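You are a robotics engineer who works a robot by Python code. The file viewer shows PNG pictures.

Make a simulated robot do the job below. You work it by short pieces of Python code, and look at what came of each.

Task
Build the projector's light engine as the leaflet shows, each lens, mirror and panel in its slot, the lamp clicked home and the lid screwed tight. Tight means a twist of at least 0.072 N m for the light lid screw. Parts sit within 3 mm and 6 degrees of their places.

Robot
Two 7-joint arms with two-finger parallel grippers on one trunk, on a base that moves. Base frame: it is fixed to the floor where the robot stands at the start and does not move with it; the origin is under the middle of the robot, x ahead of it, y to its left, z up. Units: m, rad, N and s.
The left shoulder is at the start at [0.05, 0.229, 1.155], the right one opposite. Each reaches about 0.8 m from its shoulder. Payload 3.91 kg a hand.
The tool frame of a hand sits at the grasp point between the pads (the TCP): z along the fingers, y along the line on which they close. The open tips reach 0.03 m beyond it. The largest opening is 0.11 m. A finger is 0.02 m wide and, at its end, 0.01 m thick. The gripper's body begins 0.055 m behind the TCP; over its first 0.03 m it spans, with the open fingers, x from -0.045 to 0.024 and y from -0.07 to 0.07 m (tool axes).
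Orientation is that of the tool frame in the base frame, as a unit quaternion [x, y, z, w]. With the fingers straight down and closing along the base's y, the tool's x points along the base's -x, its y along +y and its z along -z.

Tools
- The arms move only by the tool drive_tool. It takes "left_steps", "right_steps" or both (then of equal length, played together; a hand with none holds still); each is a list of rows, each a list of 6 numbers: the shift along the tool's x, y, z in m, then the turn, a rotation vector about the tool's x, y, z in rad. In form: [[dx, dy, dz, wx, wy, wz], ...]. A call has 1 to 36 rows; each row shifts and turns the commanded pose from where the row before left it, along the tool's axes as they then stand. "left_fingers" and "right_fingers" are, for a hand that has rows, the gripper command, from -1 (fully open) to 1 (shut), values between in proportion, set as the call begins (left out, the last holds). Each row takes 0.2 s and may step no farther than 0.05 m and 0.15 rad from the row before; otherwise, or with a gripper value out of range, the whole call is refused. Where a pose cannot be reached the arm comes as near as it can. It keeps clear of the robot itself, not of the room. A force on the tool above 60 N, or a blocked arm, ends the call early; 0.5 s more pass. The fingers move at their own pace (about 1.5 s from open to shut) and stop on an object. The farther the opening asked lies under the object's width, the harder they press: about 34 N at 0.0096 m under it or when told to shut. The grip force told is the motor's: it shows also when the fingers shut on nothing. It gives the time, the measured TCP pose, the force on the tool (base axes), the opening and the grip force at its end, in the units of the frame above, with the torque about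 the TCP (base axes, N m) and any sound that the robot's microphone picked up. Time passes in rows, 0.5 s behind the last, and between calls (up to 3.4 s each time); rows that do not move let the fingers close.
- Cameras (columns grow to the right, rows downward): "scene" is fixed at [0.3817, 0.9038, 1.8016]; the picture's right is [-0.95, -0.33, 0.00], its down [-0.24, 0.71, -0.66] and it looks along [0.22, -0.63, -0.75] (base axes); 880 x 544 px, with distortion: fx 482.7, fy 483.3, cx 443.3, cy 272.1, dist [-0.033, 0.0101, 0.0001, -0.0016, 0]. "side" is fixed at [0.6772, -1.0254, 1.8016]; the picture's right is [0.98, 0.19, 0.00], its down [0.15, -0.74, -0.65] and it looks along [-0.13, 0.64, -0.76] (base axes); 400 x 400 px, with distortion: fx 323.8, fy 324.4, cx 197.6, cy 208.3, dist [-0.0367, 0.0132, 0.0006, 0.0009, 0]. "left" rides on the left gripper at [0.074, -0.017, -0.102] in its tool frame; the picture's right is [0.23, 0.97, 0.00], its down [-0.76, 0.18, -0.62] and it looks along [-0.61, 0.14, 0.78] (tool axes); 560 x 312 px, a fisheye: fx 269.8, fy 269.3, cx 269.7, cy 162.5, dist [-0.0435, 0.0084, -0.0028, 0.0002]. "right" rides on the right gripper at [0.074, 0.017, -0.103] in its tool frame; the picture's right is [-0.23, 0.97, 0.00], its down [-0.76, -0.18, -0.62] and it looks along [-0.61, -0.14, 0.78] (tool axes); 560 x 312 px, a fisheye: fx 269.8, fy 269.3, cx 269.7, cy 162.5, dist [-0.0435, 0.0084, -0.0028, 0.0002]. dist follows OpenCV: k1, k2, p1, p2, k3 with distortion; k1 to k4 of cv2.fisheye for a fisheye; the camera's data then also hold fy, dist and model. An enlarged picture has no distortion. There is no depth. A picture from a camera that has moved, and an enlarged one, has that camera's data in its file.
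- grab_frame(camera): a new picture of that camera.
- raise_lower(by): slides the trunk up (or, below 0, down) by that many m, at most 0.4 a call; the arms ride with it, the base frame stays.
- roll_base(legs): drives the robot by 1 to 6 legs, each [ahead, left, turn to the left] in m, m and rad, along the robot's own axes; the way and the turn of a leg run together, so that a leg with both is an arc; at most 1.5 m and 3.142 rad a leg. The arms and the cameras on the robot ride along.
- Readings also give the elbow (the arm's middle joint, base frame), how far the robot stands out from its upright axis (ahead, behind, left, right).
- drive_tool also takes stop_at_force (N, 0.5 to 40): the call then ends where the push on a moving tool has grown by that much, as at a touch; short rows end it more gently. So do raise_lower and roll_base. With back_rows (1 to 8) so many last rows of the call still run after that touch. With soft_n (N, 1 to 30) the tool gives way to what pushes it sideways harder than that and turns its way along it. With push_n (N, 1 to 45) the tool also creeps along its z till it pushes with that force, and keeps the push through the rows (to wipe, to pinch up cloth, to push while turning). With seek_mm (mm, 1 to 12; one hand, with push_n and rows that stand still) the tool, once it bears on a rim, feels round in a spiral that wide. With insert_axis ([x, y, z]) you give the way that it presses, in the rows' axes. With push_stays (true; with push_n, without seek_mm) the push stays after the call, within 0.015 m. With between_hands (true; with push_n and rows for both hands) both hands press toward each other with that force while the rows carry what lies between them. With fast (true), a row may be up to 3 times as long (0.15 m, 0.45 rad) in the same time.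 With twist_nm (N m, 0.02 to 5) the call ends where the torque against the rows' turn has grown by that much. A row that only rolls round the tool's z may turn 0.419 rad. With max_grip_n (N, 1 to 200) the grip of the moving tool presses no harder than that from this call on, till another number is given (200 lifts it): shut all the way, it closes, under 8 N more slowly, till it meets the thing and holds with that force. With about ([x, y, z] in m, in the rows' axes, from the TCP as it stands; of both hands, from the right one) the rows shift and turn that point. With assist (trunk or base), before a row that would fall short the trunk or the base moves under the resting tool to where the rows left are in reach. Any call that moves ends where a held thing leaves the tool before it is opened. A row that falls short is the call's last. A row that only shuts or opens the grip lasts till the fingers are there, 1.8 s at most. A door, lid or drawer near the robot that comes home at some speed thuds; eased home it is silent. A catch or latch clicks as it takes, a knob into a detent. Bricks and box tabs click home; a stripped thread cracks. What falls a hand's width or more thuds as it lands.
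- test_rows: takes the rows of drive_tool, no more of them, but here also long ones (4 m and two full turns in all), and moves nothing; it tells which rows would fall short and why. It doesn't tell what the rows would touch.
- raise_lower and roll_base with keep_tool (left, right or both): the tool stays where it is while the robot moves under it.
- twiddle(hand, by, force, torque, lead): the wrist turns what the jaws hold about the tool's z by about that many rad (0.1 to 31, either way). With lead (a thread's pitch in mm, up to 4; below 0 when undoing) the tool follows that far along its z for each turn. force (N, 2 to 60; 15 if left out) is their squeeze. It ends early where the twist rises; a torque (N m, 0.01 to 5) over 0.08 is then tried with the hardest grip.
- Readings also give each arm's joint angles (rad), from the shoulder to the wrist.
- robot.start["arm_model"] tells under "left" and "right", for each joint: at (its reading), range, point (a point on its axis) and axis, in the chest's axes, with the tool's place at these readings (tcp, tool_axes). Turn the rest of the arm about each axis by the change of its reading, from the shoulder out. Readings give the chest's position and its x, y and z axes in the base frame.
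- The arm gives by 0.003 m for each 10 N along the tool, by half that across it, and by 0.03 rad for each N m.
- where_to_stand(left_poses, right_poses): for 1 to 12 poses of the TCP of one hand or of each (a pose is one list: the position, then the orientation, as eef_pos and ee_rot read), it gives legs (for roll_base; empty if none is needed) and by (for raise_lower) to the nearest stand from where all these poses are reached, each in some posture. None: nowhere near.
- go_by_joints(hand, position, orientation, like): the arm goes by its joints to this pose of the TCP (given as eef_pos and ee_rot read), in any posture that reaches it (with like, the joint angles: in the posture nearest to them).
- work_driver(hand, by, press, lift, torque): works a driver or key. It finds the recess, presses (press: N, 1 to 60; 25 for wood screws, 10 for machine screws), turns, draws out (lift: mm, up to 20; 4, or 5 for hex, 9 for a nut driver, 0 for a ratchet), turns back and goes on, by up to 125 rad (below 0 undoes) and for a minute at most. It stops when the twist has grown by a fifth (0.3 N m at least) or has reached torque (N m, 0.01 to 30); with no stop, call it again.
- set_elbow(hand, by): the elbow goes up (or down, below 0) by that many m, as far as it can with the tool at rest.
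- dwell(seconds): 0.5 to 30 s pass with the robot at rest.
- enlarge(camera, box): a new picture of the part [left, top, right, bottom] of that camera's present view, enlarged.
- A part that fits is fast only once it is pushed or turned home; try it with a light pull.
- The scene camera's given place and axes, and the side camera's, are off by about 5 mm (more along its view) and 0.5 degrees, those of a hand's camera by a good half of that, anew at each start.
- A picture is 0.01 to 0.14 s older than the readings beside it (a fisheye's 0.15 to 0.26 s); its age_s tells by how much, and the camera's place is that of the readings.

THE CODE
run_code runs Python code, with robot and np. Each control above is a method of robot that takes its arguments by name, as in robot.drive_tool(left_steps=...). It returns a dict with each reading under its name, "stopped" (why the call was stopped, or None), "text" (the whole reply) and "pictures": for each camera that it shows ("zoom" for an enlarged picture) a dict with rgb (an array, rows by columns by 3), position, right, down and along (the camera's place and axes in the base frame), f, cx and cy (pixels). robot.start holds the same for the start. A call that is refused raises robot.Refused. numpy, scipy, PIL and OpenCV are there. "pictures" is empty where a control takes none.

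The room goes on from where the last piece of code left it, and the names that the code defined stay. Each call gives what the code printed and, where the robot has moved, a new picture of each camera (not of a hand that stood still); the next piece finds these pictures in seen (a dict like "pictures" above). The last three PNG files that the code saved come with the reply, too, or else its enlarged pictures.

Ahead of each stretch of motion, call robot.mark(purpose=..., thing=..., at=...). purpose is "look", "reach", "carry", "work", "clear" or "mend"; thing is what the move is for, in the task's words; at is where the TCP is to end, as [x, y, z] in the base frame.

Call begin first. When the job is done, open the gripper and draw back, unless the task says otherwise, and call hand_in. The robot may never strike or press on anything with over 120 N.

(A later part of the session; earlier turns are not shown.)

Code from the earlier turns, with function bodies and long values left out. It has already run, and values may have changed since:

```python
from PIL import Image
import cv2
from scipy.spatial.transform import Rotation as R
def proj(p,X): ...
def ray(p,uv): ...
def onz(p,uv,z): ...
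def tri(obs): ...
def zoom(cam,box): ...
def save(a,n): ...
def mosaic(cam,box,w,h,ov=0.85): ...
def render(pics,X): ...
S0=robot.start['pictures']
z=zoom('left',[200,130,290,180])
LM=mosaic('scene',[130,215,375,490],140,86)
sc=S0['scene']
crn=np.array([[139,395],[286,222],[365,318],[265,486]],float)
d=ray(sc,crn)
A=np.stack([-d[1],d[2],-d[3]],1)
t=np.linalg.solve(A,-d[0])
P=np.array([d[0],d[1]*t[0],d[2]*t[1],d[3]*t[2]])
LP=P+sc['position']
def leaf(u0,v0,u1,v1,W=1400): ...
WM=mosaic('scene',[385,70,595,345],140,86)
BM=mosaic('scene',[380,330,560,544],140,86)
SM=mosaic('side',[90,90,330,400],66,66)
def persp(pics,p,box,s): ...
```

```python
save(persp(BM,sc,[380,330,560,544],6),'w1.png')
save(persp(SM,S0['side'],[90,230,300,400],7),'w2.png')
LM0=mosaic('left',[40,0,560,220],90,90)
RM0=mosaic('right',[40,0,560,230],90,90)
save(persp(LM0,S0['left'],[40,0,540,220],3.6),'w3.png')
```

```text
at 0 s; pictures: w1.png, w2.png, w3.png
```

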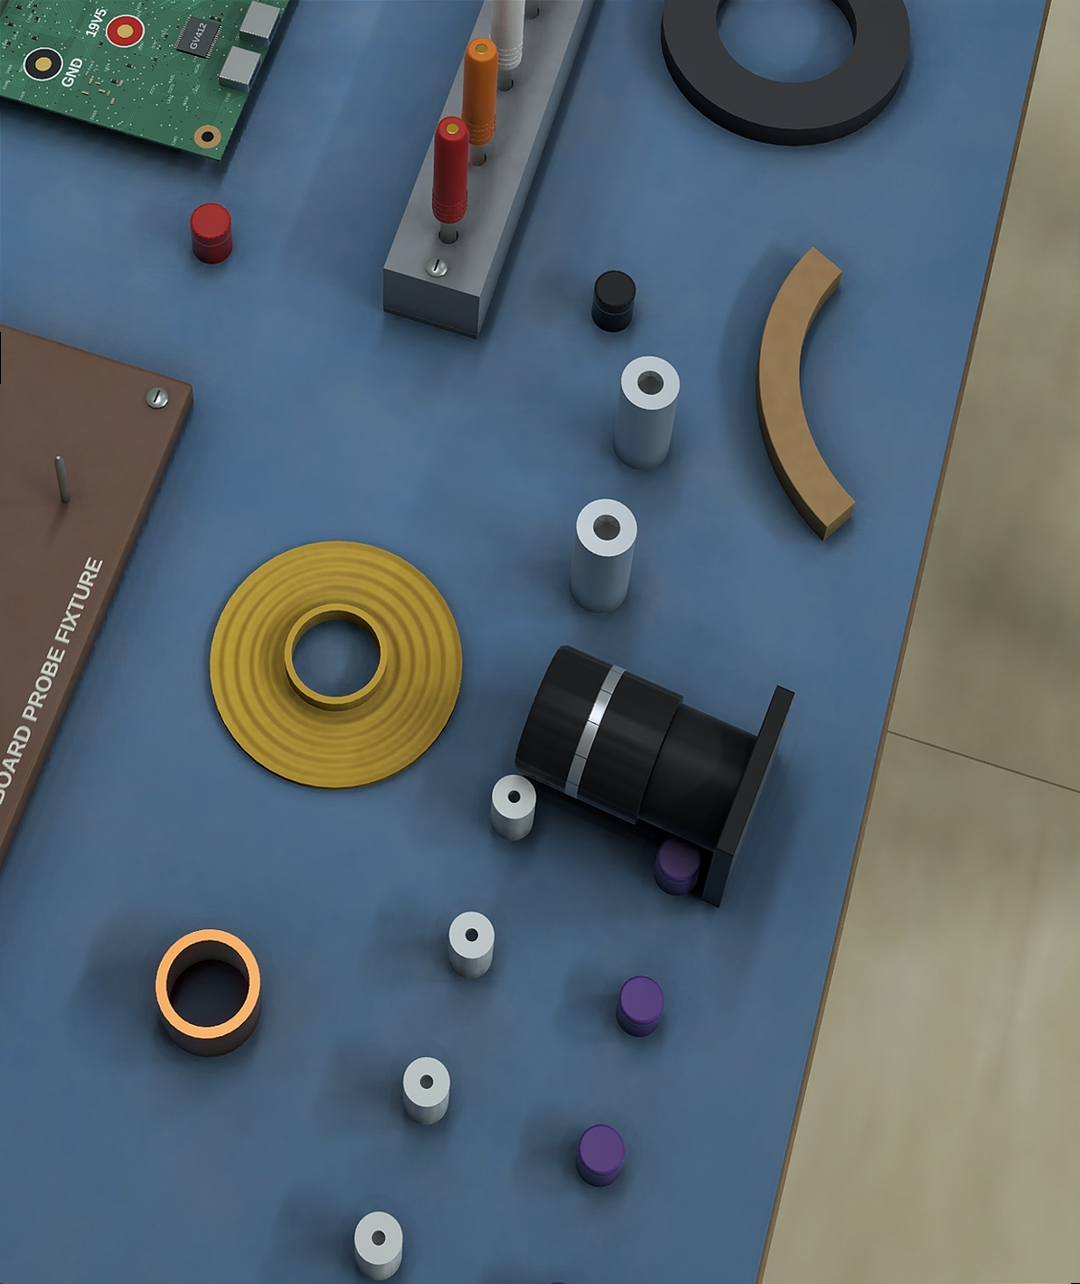

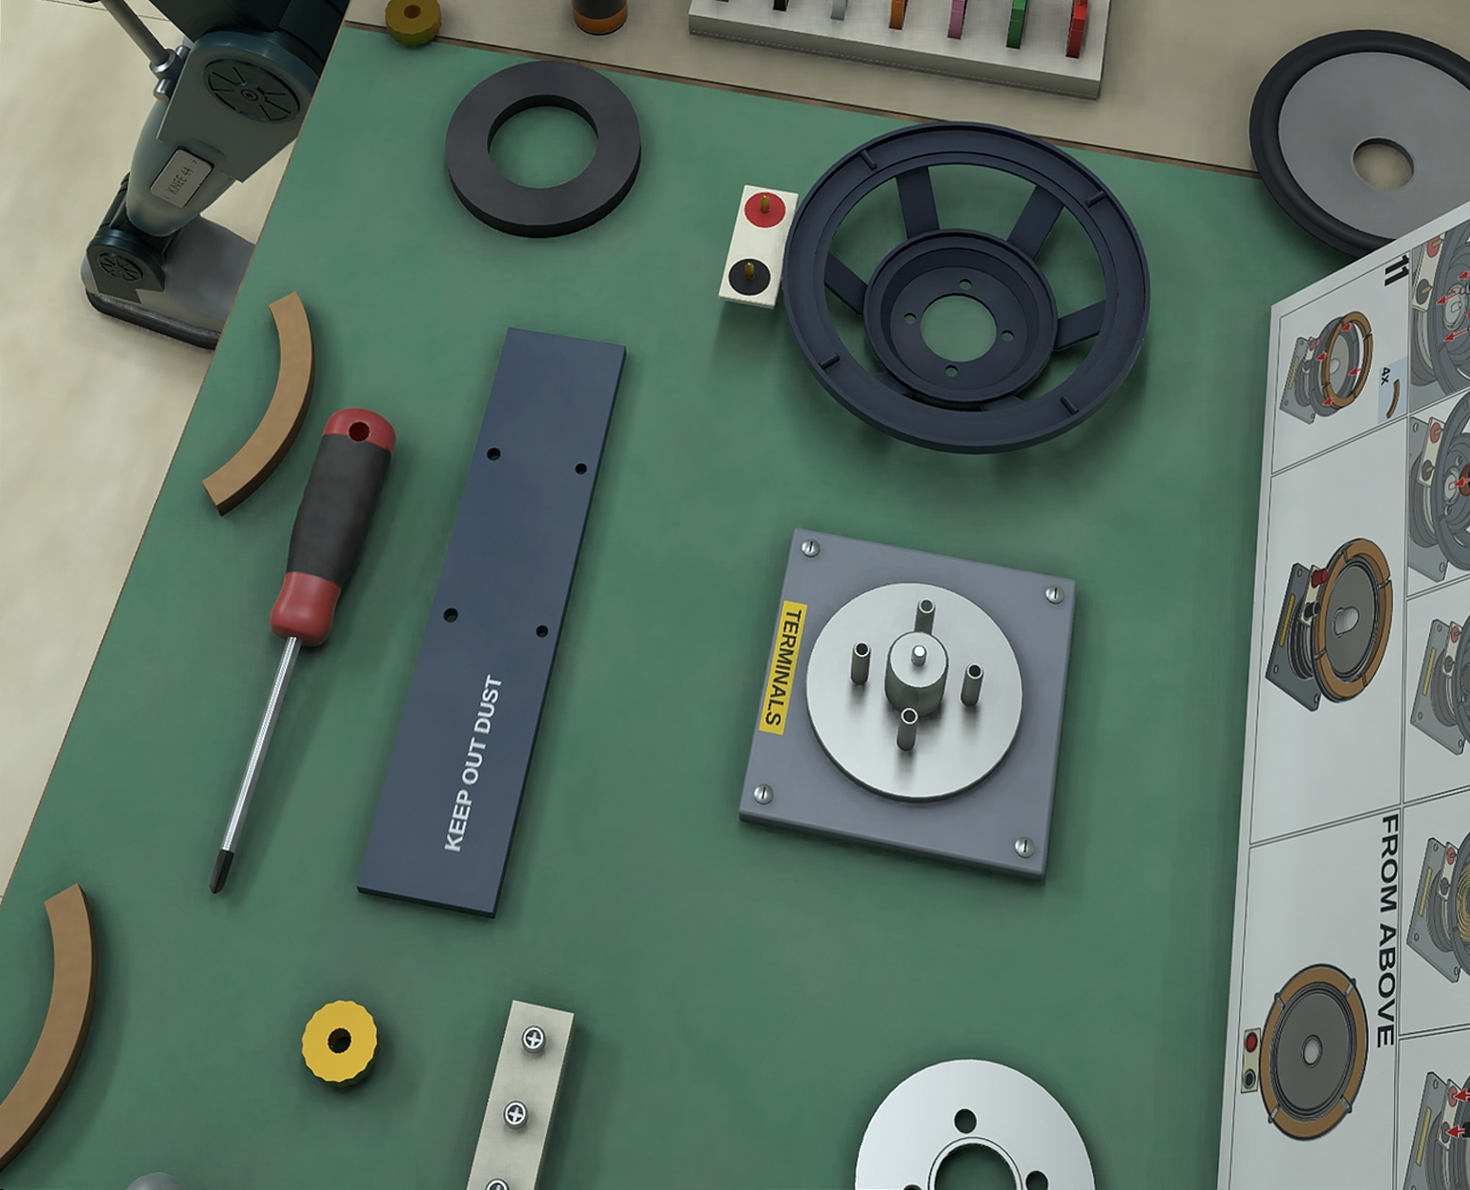

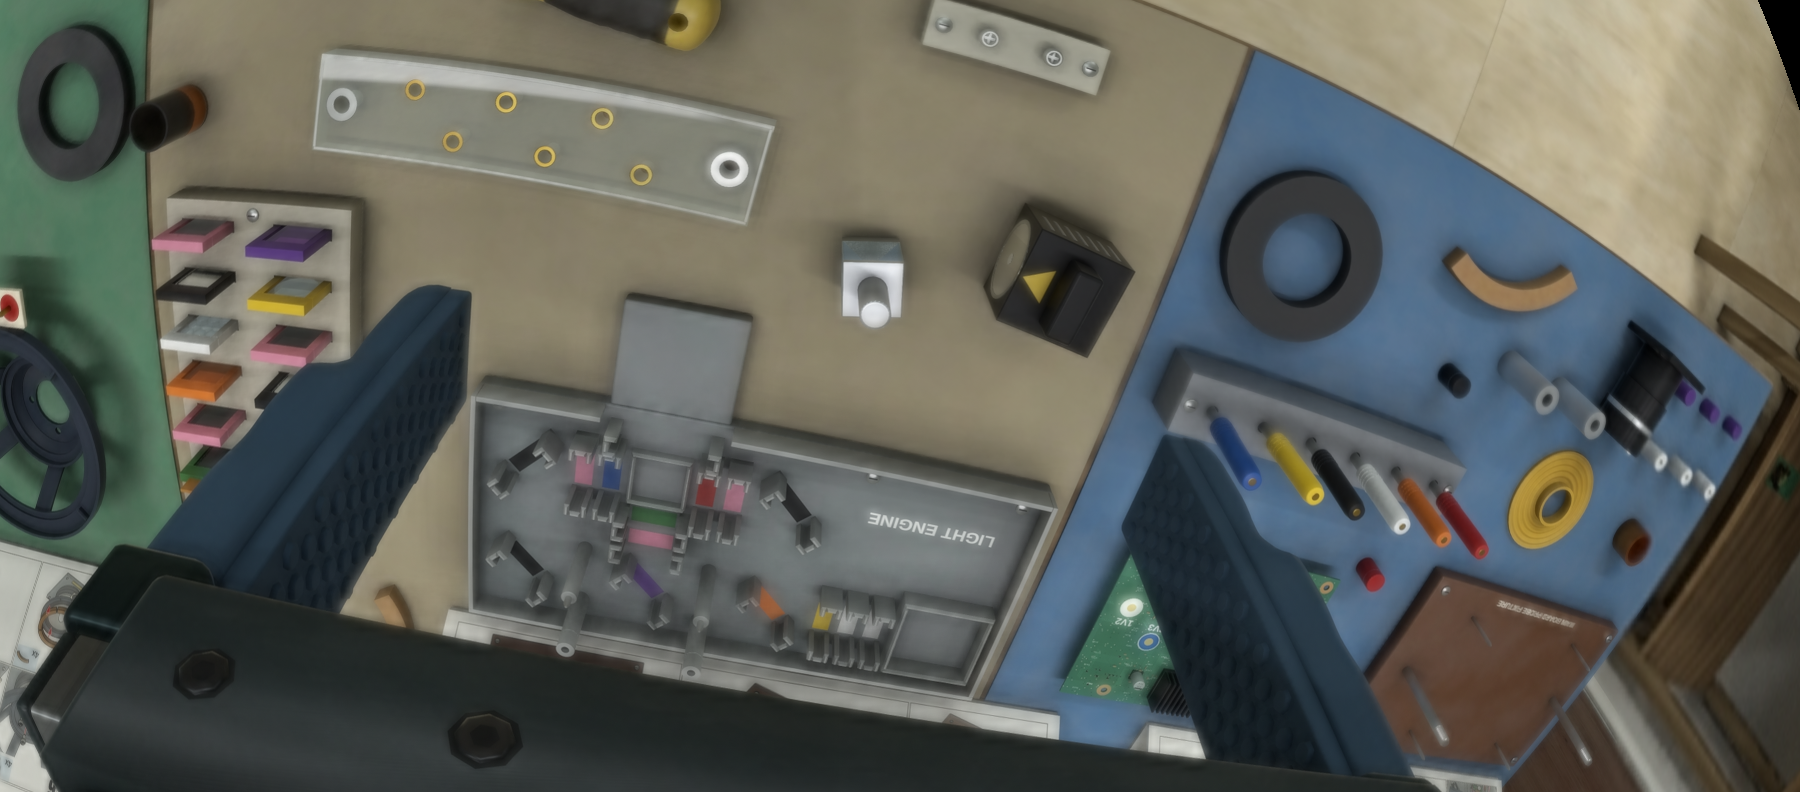

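```python
sd=S0['side'];lf=S0['left'];rt=S0['right']
def SC(u,v): return (sc,np.array([385+u/7,140+v/7]))
def SD(u,v): return (sd,np.array([150+u/9,130+v/9]))
def LF(u,v): return (lf,np.array([40+u/3.6,v/3.6]))
pts={'postA':[SC(328,417),SD(997,460),LF(566,649)],'postB':[SC(264,536),SD(1009,345),LF(691,672)],
'smid':[SC(505,831),SD(747,276)],
'h1':[SC(1164,923),SD(241,242),LF(943,24)],'h2':[SC(1129,1063),SD(274,153),LF(1090,69)],
'a1':[SC(1090,411),SD(273,686),LF(341,104)],'a2':[SC(967,722),SD(391,373),LF(729,169)],
'r1':[SC(1095,476),SD(272,613),LF(415,89)],'r6':[SC(964,647),SD(395,435),LF(641,175)],
'tabc1':[SC(794,623),SD(544,464),LF(628,294)],'tabc2':[SC(755,731),SD(567,372),LF(753,314)],
'prism':[SC(841,739),SD(501,191),LF(875,314)],
}
for k,o in pts.items():
    X,r=tri(o);print(k,X.round(4),r, tri(o[:2])[0].round(4))
save(persp(RM0,S0['right'],[40,0,560,230],3.6),'w3.png')
```

```text
postA [ 0.7483 -0.0899  0.9082] [0.0116 0.004  0.0086] [ 0.751  -0.0913  0.9132]
postB [ 0.7482 -0.0147  0.908 ] [0.0111 0.0037 0.0084] [ 0.7509 -0.016   0.9128]
smid [0.6262 0.0608 0.8659] [0.0064 0.0064] [0.6262 0.0608 0.8659]
h1 [0.3764 0.0309 0.8705] [0.0103 0.0014 0.009 ] [0.3812 0.0294 0.8714]
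h2 [0.3764 0.1009 0.8702] [0.0099 0.0013 0.0087] [0.3809 0.0995 0.871 ]
a1 [ 0.4586 -0.2454  0.8708] [0.0119 0.0027 0.0095] [ 0.4635 -0.2478  0.874 ]
a2 [ 0.4677 -0.0463  0.87  ] [0.0112 0.0021 0.0094] [ 0.4725 -0.0482  0.8725]
r1 [ 0.4484 -0.2048  0.8708] [0.0118 0.0025 0.0095] [ 0.4534 -0.2072  0.8738]
r6 [ 0.4781 -0.0866  0.8702] [0.0113 0.0022 0.0093] [ 0.4828 -0.0886  0.873 ]
tabc1 [ 0.5461 -0.0845  0.8619] [0.0124 0.0016 0.0113] [ 0.5515 -0.0866  0.8662]
tabc2 [ 0.5455 -0.0207  0.8609] [0.0123 0.0009 0.0118] [ 0.5511 -0.0232  0.8651]
prism [0.5048 0.0306 0.9216] [0.0106 0.0021 0.0089] [0.5091 0.029  0.9244]
at 0 s; pictures: w3.png
```

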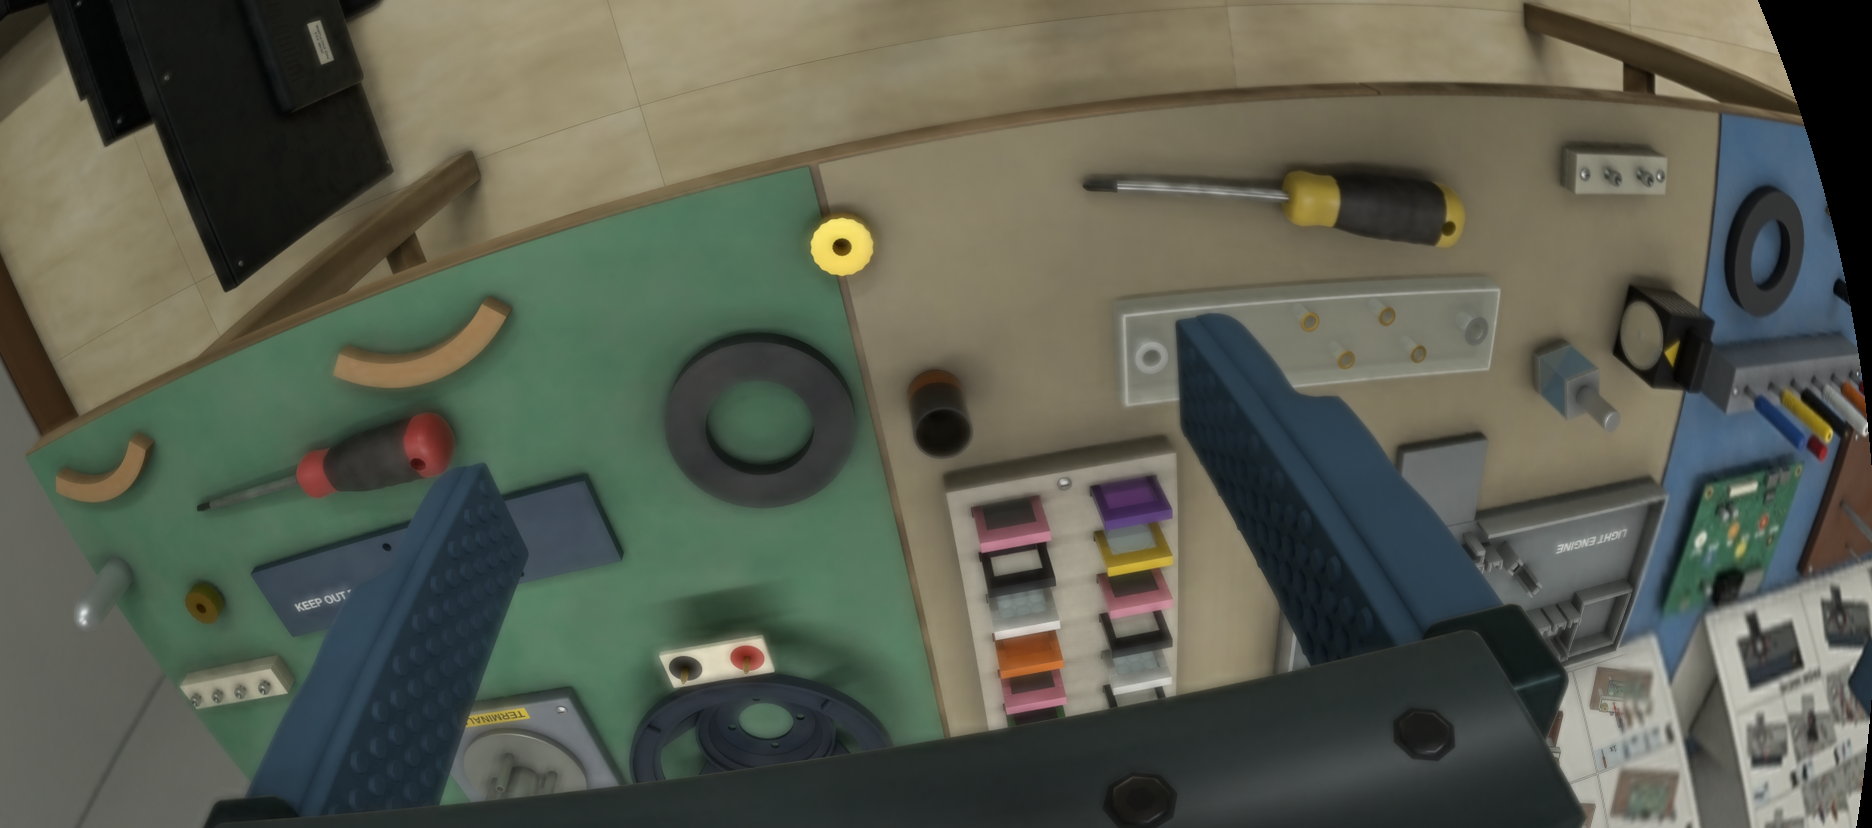

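```python
from scipy.optimize import least_squares
def RT(u,v): return (rt,np.array([40+u/3.6,v/3.6]))
def SB(u,v): return (sc,np.array([380+u/6,330+v/6]))
def SG(u,v): return (sd,np.array([90+u/7,230+v/7]))
pts['a1'].append(RT(1151,357));pts['a2'].append(RT(1474,328));pts['r6'].append(RT(1418,353))
pts['h1'].append(RT(1580,174));pts['h2'].append(RT(1659,174));pts['prism'].append(RT(1607,419))
pts['rs']=[SC(971,303),LF(253,214),RT(1064,482)]
pts['r2']=[SC(1025,497),SD(339,584),LF(452,141)]
pts['r3']=[SC(1067,548),SD(301,536),LF(506,102),RT(1310,321)]
pts['r4']=[SC(995,571),SD(368,508),LF(545,156),RT(1346,359)]
pts['r5']=[SC(1038,624),SD(330,462),LF(602,118),RT(1387,315)]
pts['1v2']=[SC(213,1147),SD(885,57),LF(1131,608)]
pts['3v3']=[SC(124,1182),SD(935,35),LF(1148,642)]
pts['pcb']=[SC(351,1160),SD(794,57)]
pts['pcb2']=[SC(12,1121),SD(1024,59),LF(1104,689)]
pts['nut']=[SC(1332,266),SG(412,11),RT(842,246)]
pts['sp1']=[SB(650,382),LF(1547,398)]
pts['sp2']=[SB(606,527),LF(1594,425)]
pts['fx']=[SB(157,398),LF(1446,591)]
pts['lidc1']=[SG(509,328),RT(588,478)]
pts['lidc2']=[SG(627,346),RT(623,556)]
pts['lidh']=[SG(450,615),RT(386,547)]
pts['nut2']=[SG(339,1040),RT(202,607)]
pts['trm']=[SG(811,547),RT(562,709)]
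def adj(p,x):
    q=dict(p);Rm=R.from_rotvec(x[3:]).as_matrix()
    q['position']=p['position']+x[:3]
    M=Rm@R.from_matrix(np.stack([p['right'],p['down'],p['along']],1)).as_matrix()
    q['right'],q['down'],q['along']=M.T
    return q
cams=[sc,sd,lf,rt];names=list(pts)
def ci(p): return [i for i,c in enumerate(cams) if c is p][0]
X0=np.array([tri(pts[k])[0] for k in names])
sig=np.array([[.005]*3+[.007]*3]*2+[[.0025]*3+[.004]*3]*2)
def res(x):
    C=x[:24].reshape(4,6);X=x[24:].reshape(-1,3);cs=[adj(c,C[i]) for i,c in enumerate(cams)]
    r=[(C/sig).ravel()]
    for j,k in enumerate(names):
        for p,uv in pts[k]: r.append((proj(cs[ci(p)],X[j])-uv)/0.2)
    return np.concatenate(r)
s=least_squares(res,np.r_[np.zeros(24),X0.ravel()],loss='soft_l1')
C0=s.x[:24].reshape(4,6);print(C0.round(4));print(np.sqrt(np.mean(s.fun[24:]**2)),np.abs(s.fun[24:]).max())
PT=dict(zip(names,s.x[24:].reshape(-1,3)))
for k in names: print(k,PT[k].round(4))
def ortho(pics,x0,x1,y0,y1,z,s=5000,grid=0.01,lab=0.05):
    # up = +x, left = +y
    xs=np.arange(x1,x0,-1/s);ys=np.arange(y1,y0,-1/s)
    Y,Xx=np.meshgrid(ys,xs);im=render(pics,np.stack([Xx,Y,np.full_like(Y,z)],-1)).copy()
    if grid:
        for x in np.arange(np.ceil(x0/grid)*grid,x1,grid):
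            v=int(round((x1-x)*s));big=abs(x/lab-round(x/lab))<1e-3
            cv2.line(im,(0,v),(14 if big else 7,v),(255,255,0),1)
            if big: cv2.putText(im,'%.2f'%x,(16,v+4),0,0.45,(255,255,0),1)
        for y in np.arange(np.ceil(y0/grid)*grid,y1,grid):
            u=int(round((y1-y)*s));big=abs(y/lab-round(y/lab))<1e-3
            cv2.line(im,(u,0),(u,14 if big else 7),(255,255,0),1)
            if big: cv2.putText(im,'%.2f'%y,(u-18,28),0,0.45,(255,255,0),1)
    return im
WMa=[adj(p,C0[0]) for p in WM];SMa=[adj(p,C0[1]) for p in SM];BMa=[adj(p,C0[0]) for p in BM]
sca=adj(sc,C0[0]);sda=adj(sd,C0[1])
zf=PT['tabc1'][2]
save(ortho(WMa,0.53,0.79,-0.17,0.18,zf),'w1.png')
save(ortho(SMa,0.53,0.79,-0.17,0.18,zf),'w2.png')
```

```text
[[-0.0023 -0.001   0.0005  0.0046  0.0096 -0.005 ]
 [-0.0004  0.002  -0.0002 -0.0015  0.0006  0.0018]
 [ 0.0026  0.0019  0.0004 -0.0031 -0.0022 -0.0006]
 [-0.0013 -0.0023 -0.0005  0.0012  0.0007  0.0005]]
0.832347835526013 5.370242661615379
postA [ 0.7419 -0.0885  0.9075]
postB [ 0.7419 -0.0138  0.9072]
smid [0.617  0.0634 0.8605]
h1 [0.3714 0.0326 0.8661]
h2 [0.3712 0.1031 0.8665]
a1 [ 0.4533 -0.2441  0.8678]
a2 [ 0.4626 -0.0449  0.8668]
r1 [ 0.4432 -0.2035  0.8678]
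r6 [ 0.4729 -0.0849  0.8677]
tabc1 [ 0.5407 -0.0828  0.8596]
tabc2 [ 0.54   -0.0187  0.8582]
prism [0.5001 0.0318 0.919 ]
rs [ 0.5166 -0.2959  0.8697]
r2 [ 0.4682 -0.181   0.8677]
r3 [ 0.4455 -0.1555  0.8681]
r4 [ 0.4706 -0.1326  0.8677]
r5 [ 0.4476 -0.1077  0.8679]
1v2 [0.6668 0.2435 0.8654]
3v3 [0.6906 0.2675 0.8653]
pcb [0.6194 0.2335 0.8656]
pcb2 [0.7373 0.2559 0.8652]
nut [ 0.3696 -0.3814  0.8659]
sp1 [0.4332 0.4325 0.8955]
sp2 [0.4336 0.4876 0.8954]
fx [0.5981 0.4785 0.8648]
lidc1 [ 0.4648 -0.5417  0.8578]
lidc2 [ 0.5193 -0.5408  0.8576]
lidh [ 0.4759 -0.6805  0.8612]
nut2 [ 0.4817 -0.8494  0.8664]
trm [ 0.6211 -0.6222  0.8649]
at 0 s; pictures: w1.png, w2.png
```

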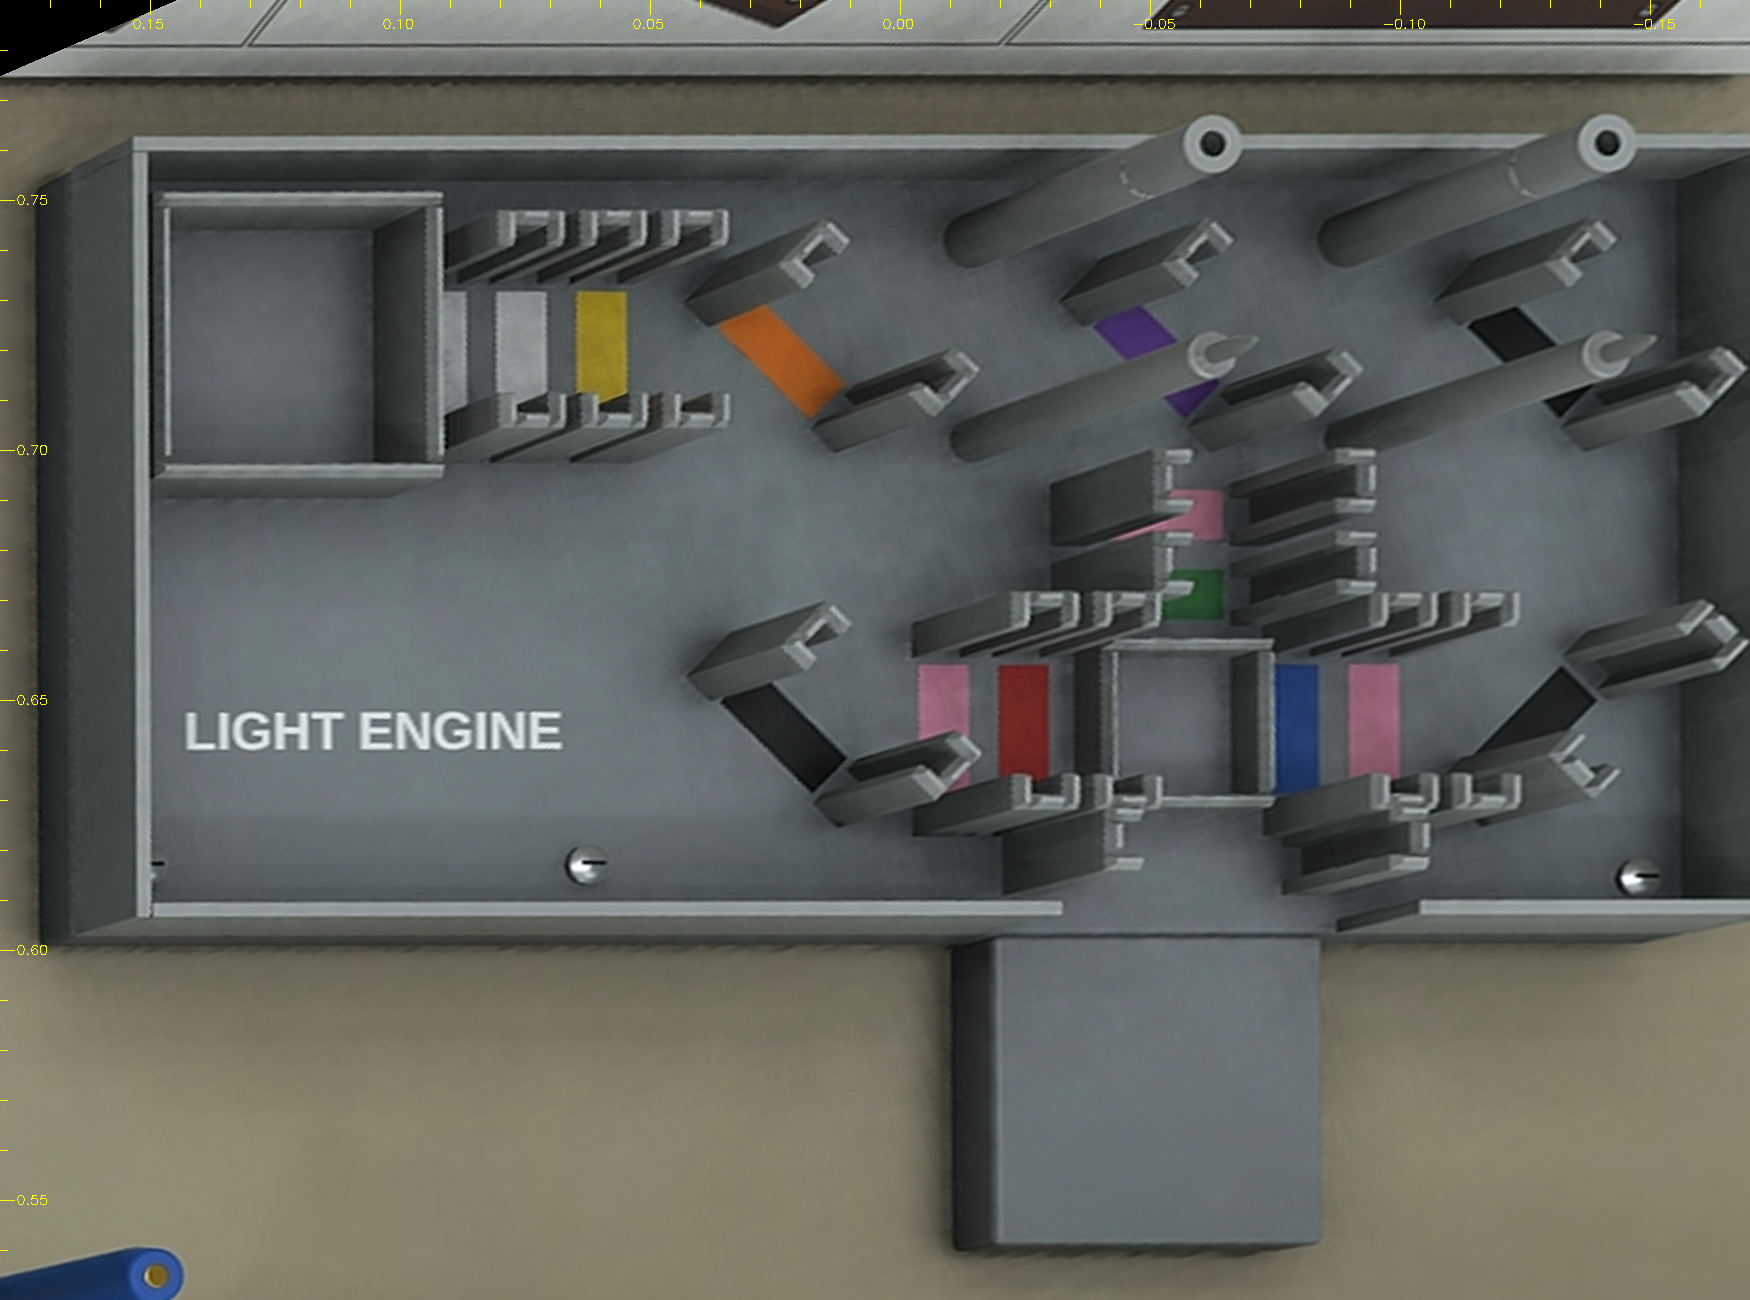

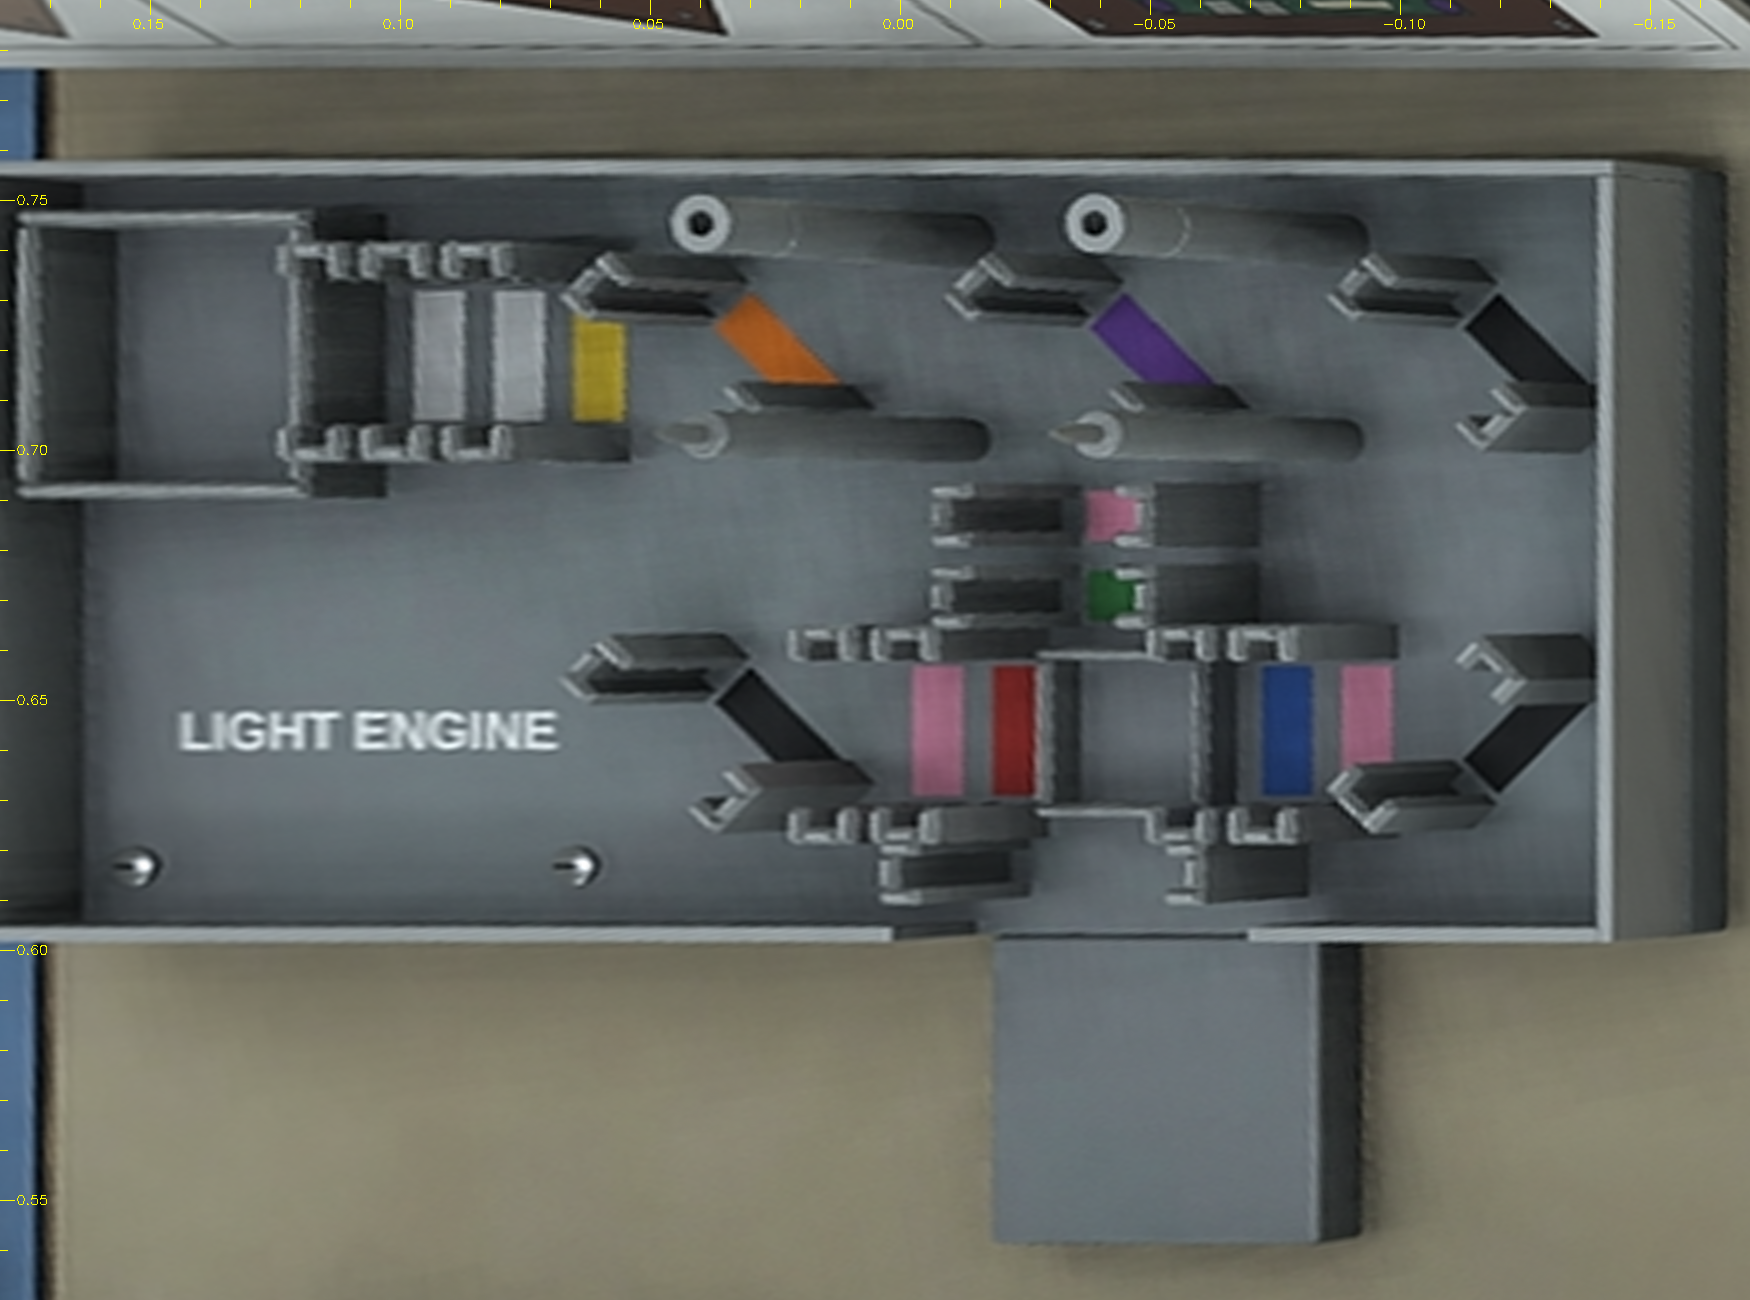

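```python
a=ortho(WMa,0.49,0.73,-0.36,-0.23,0.892,6000);b=ortho(SMa,0.49,0.73,-0.36,-0.23,0.892,6000)
save(np.hstack([a,b]),'w1.png')
a=ortho(WMa,0.60,0.76,-0.15,0.11,0.877,6000);b=ortho(SMa,0.60,0.76,-0.15,0.11,0.877,6000)
save(np.vstack([a,b]),'w2.png')
a=ortho(WMa,0.42,0.54,0.0,0.16,0.90,6000);b=ortho(SMa,0.42,0.54,0.0,0.16,0.90,6000)
save(np.vstack([a,b]),'w3.png')
```

```text
at 0 s; pictures: w1.png, w2.png, w3.png
```

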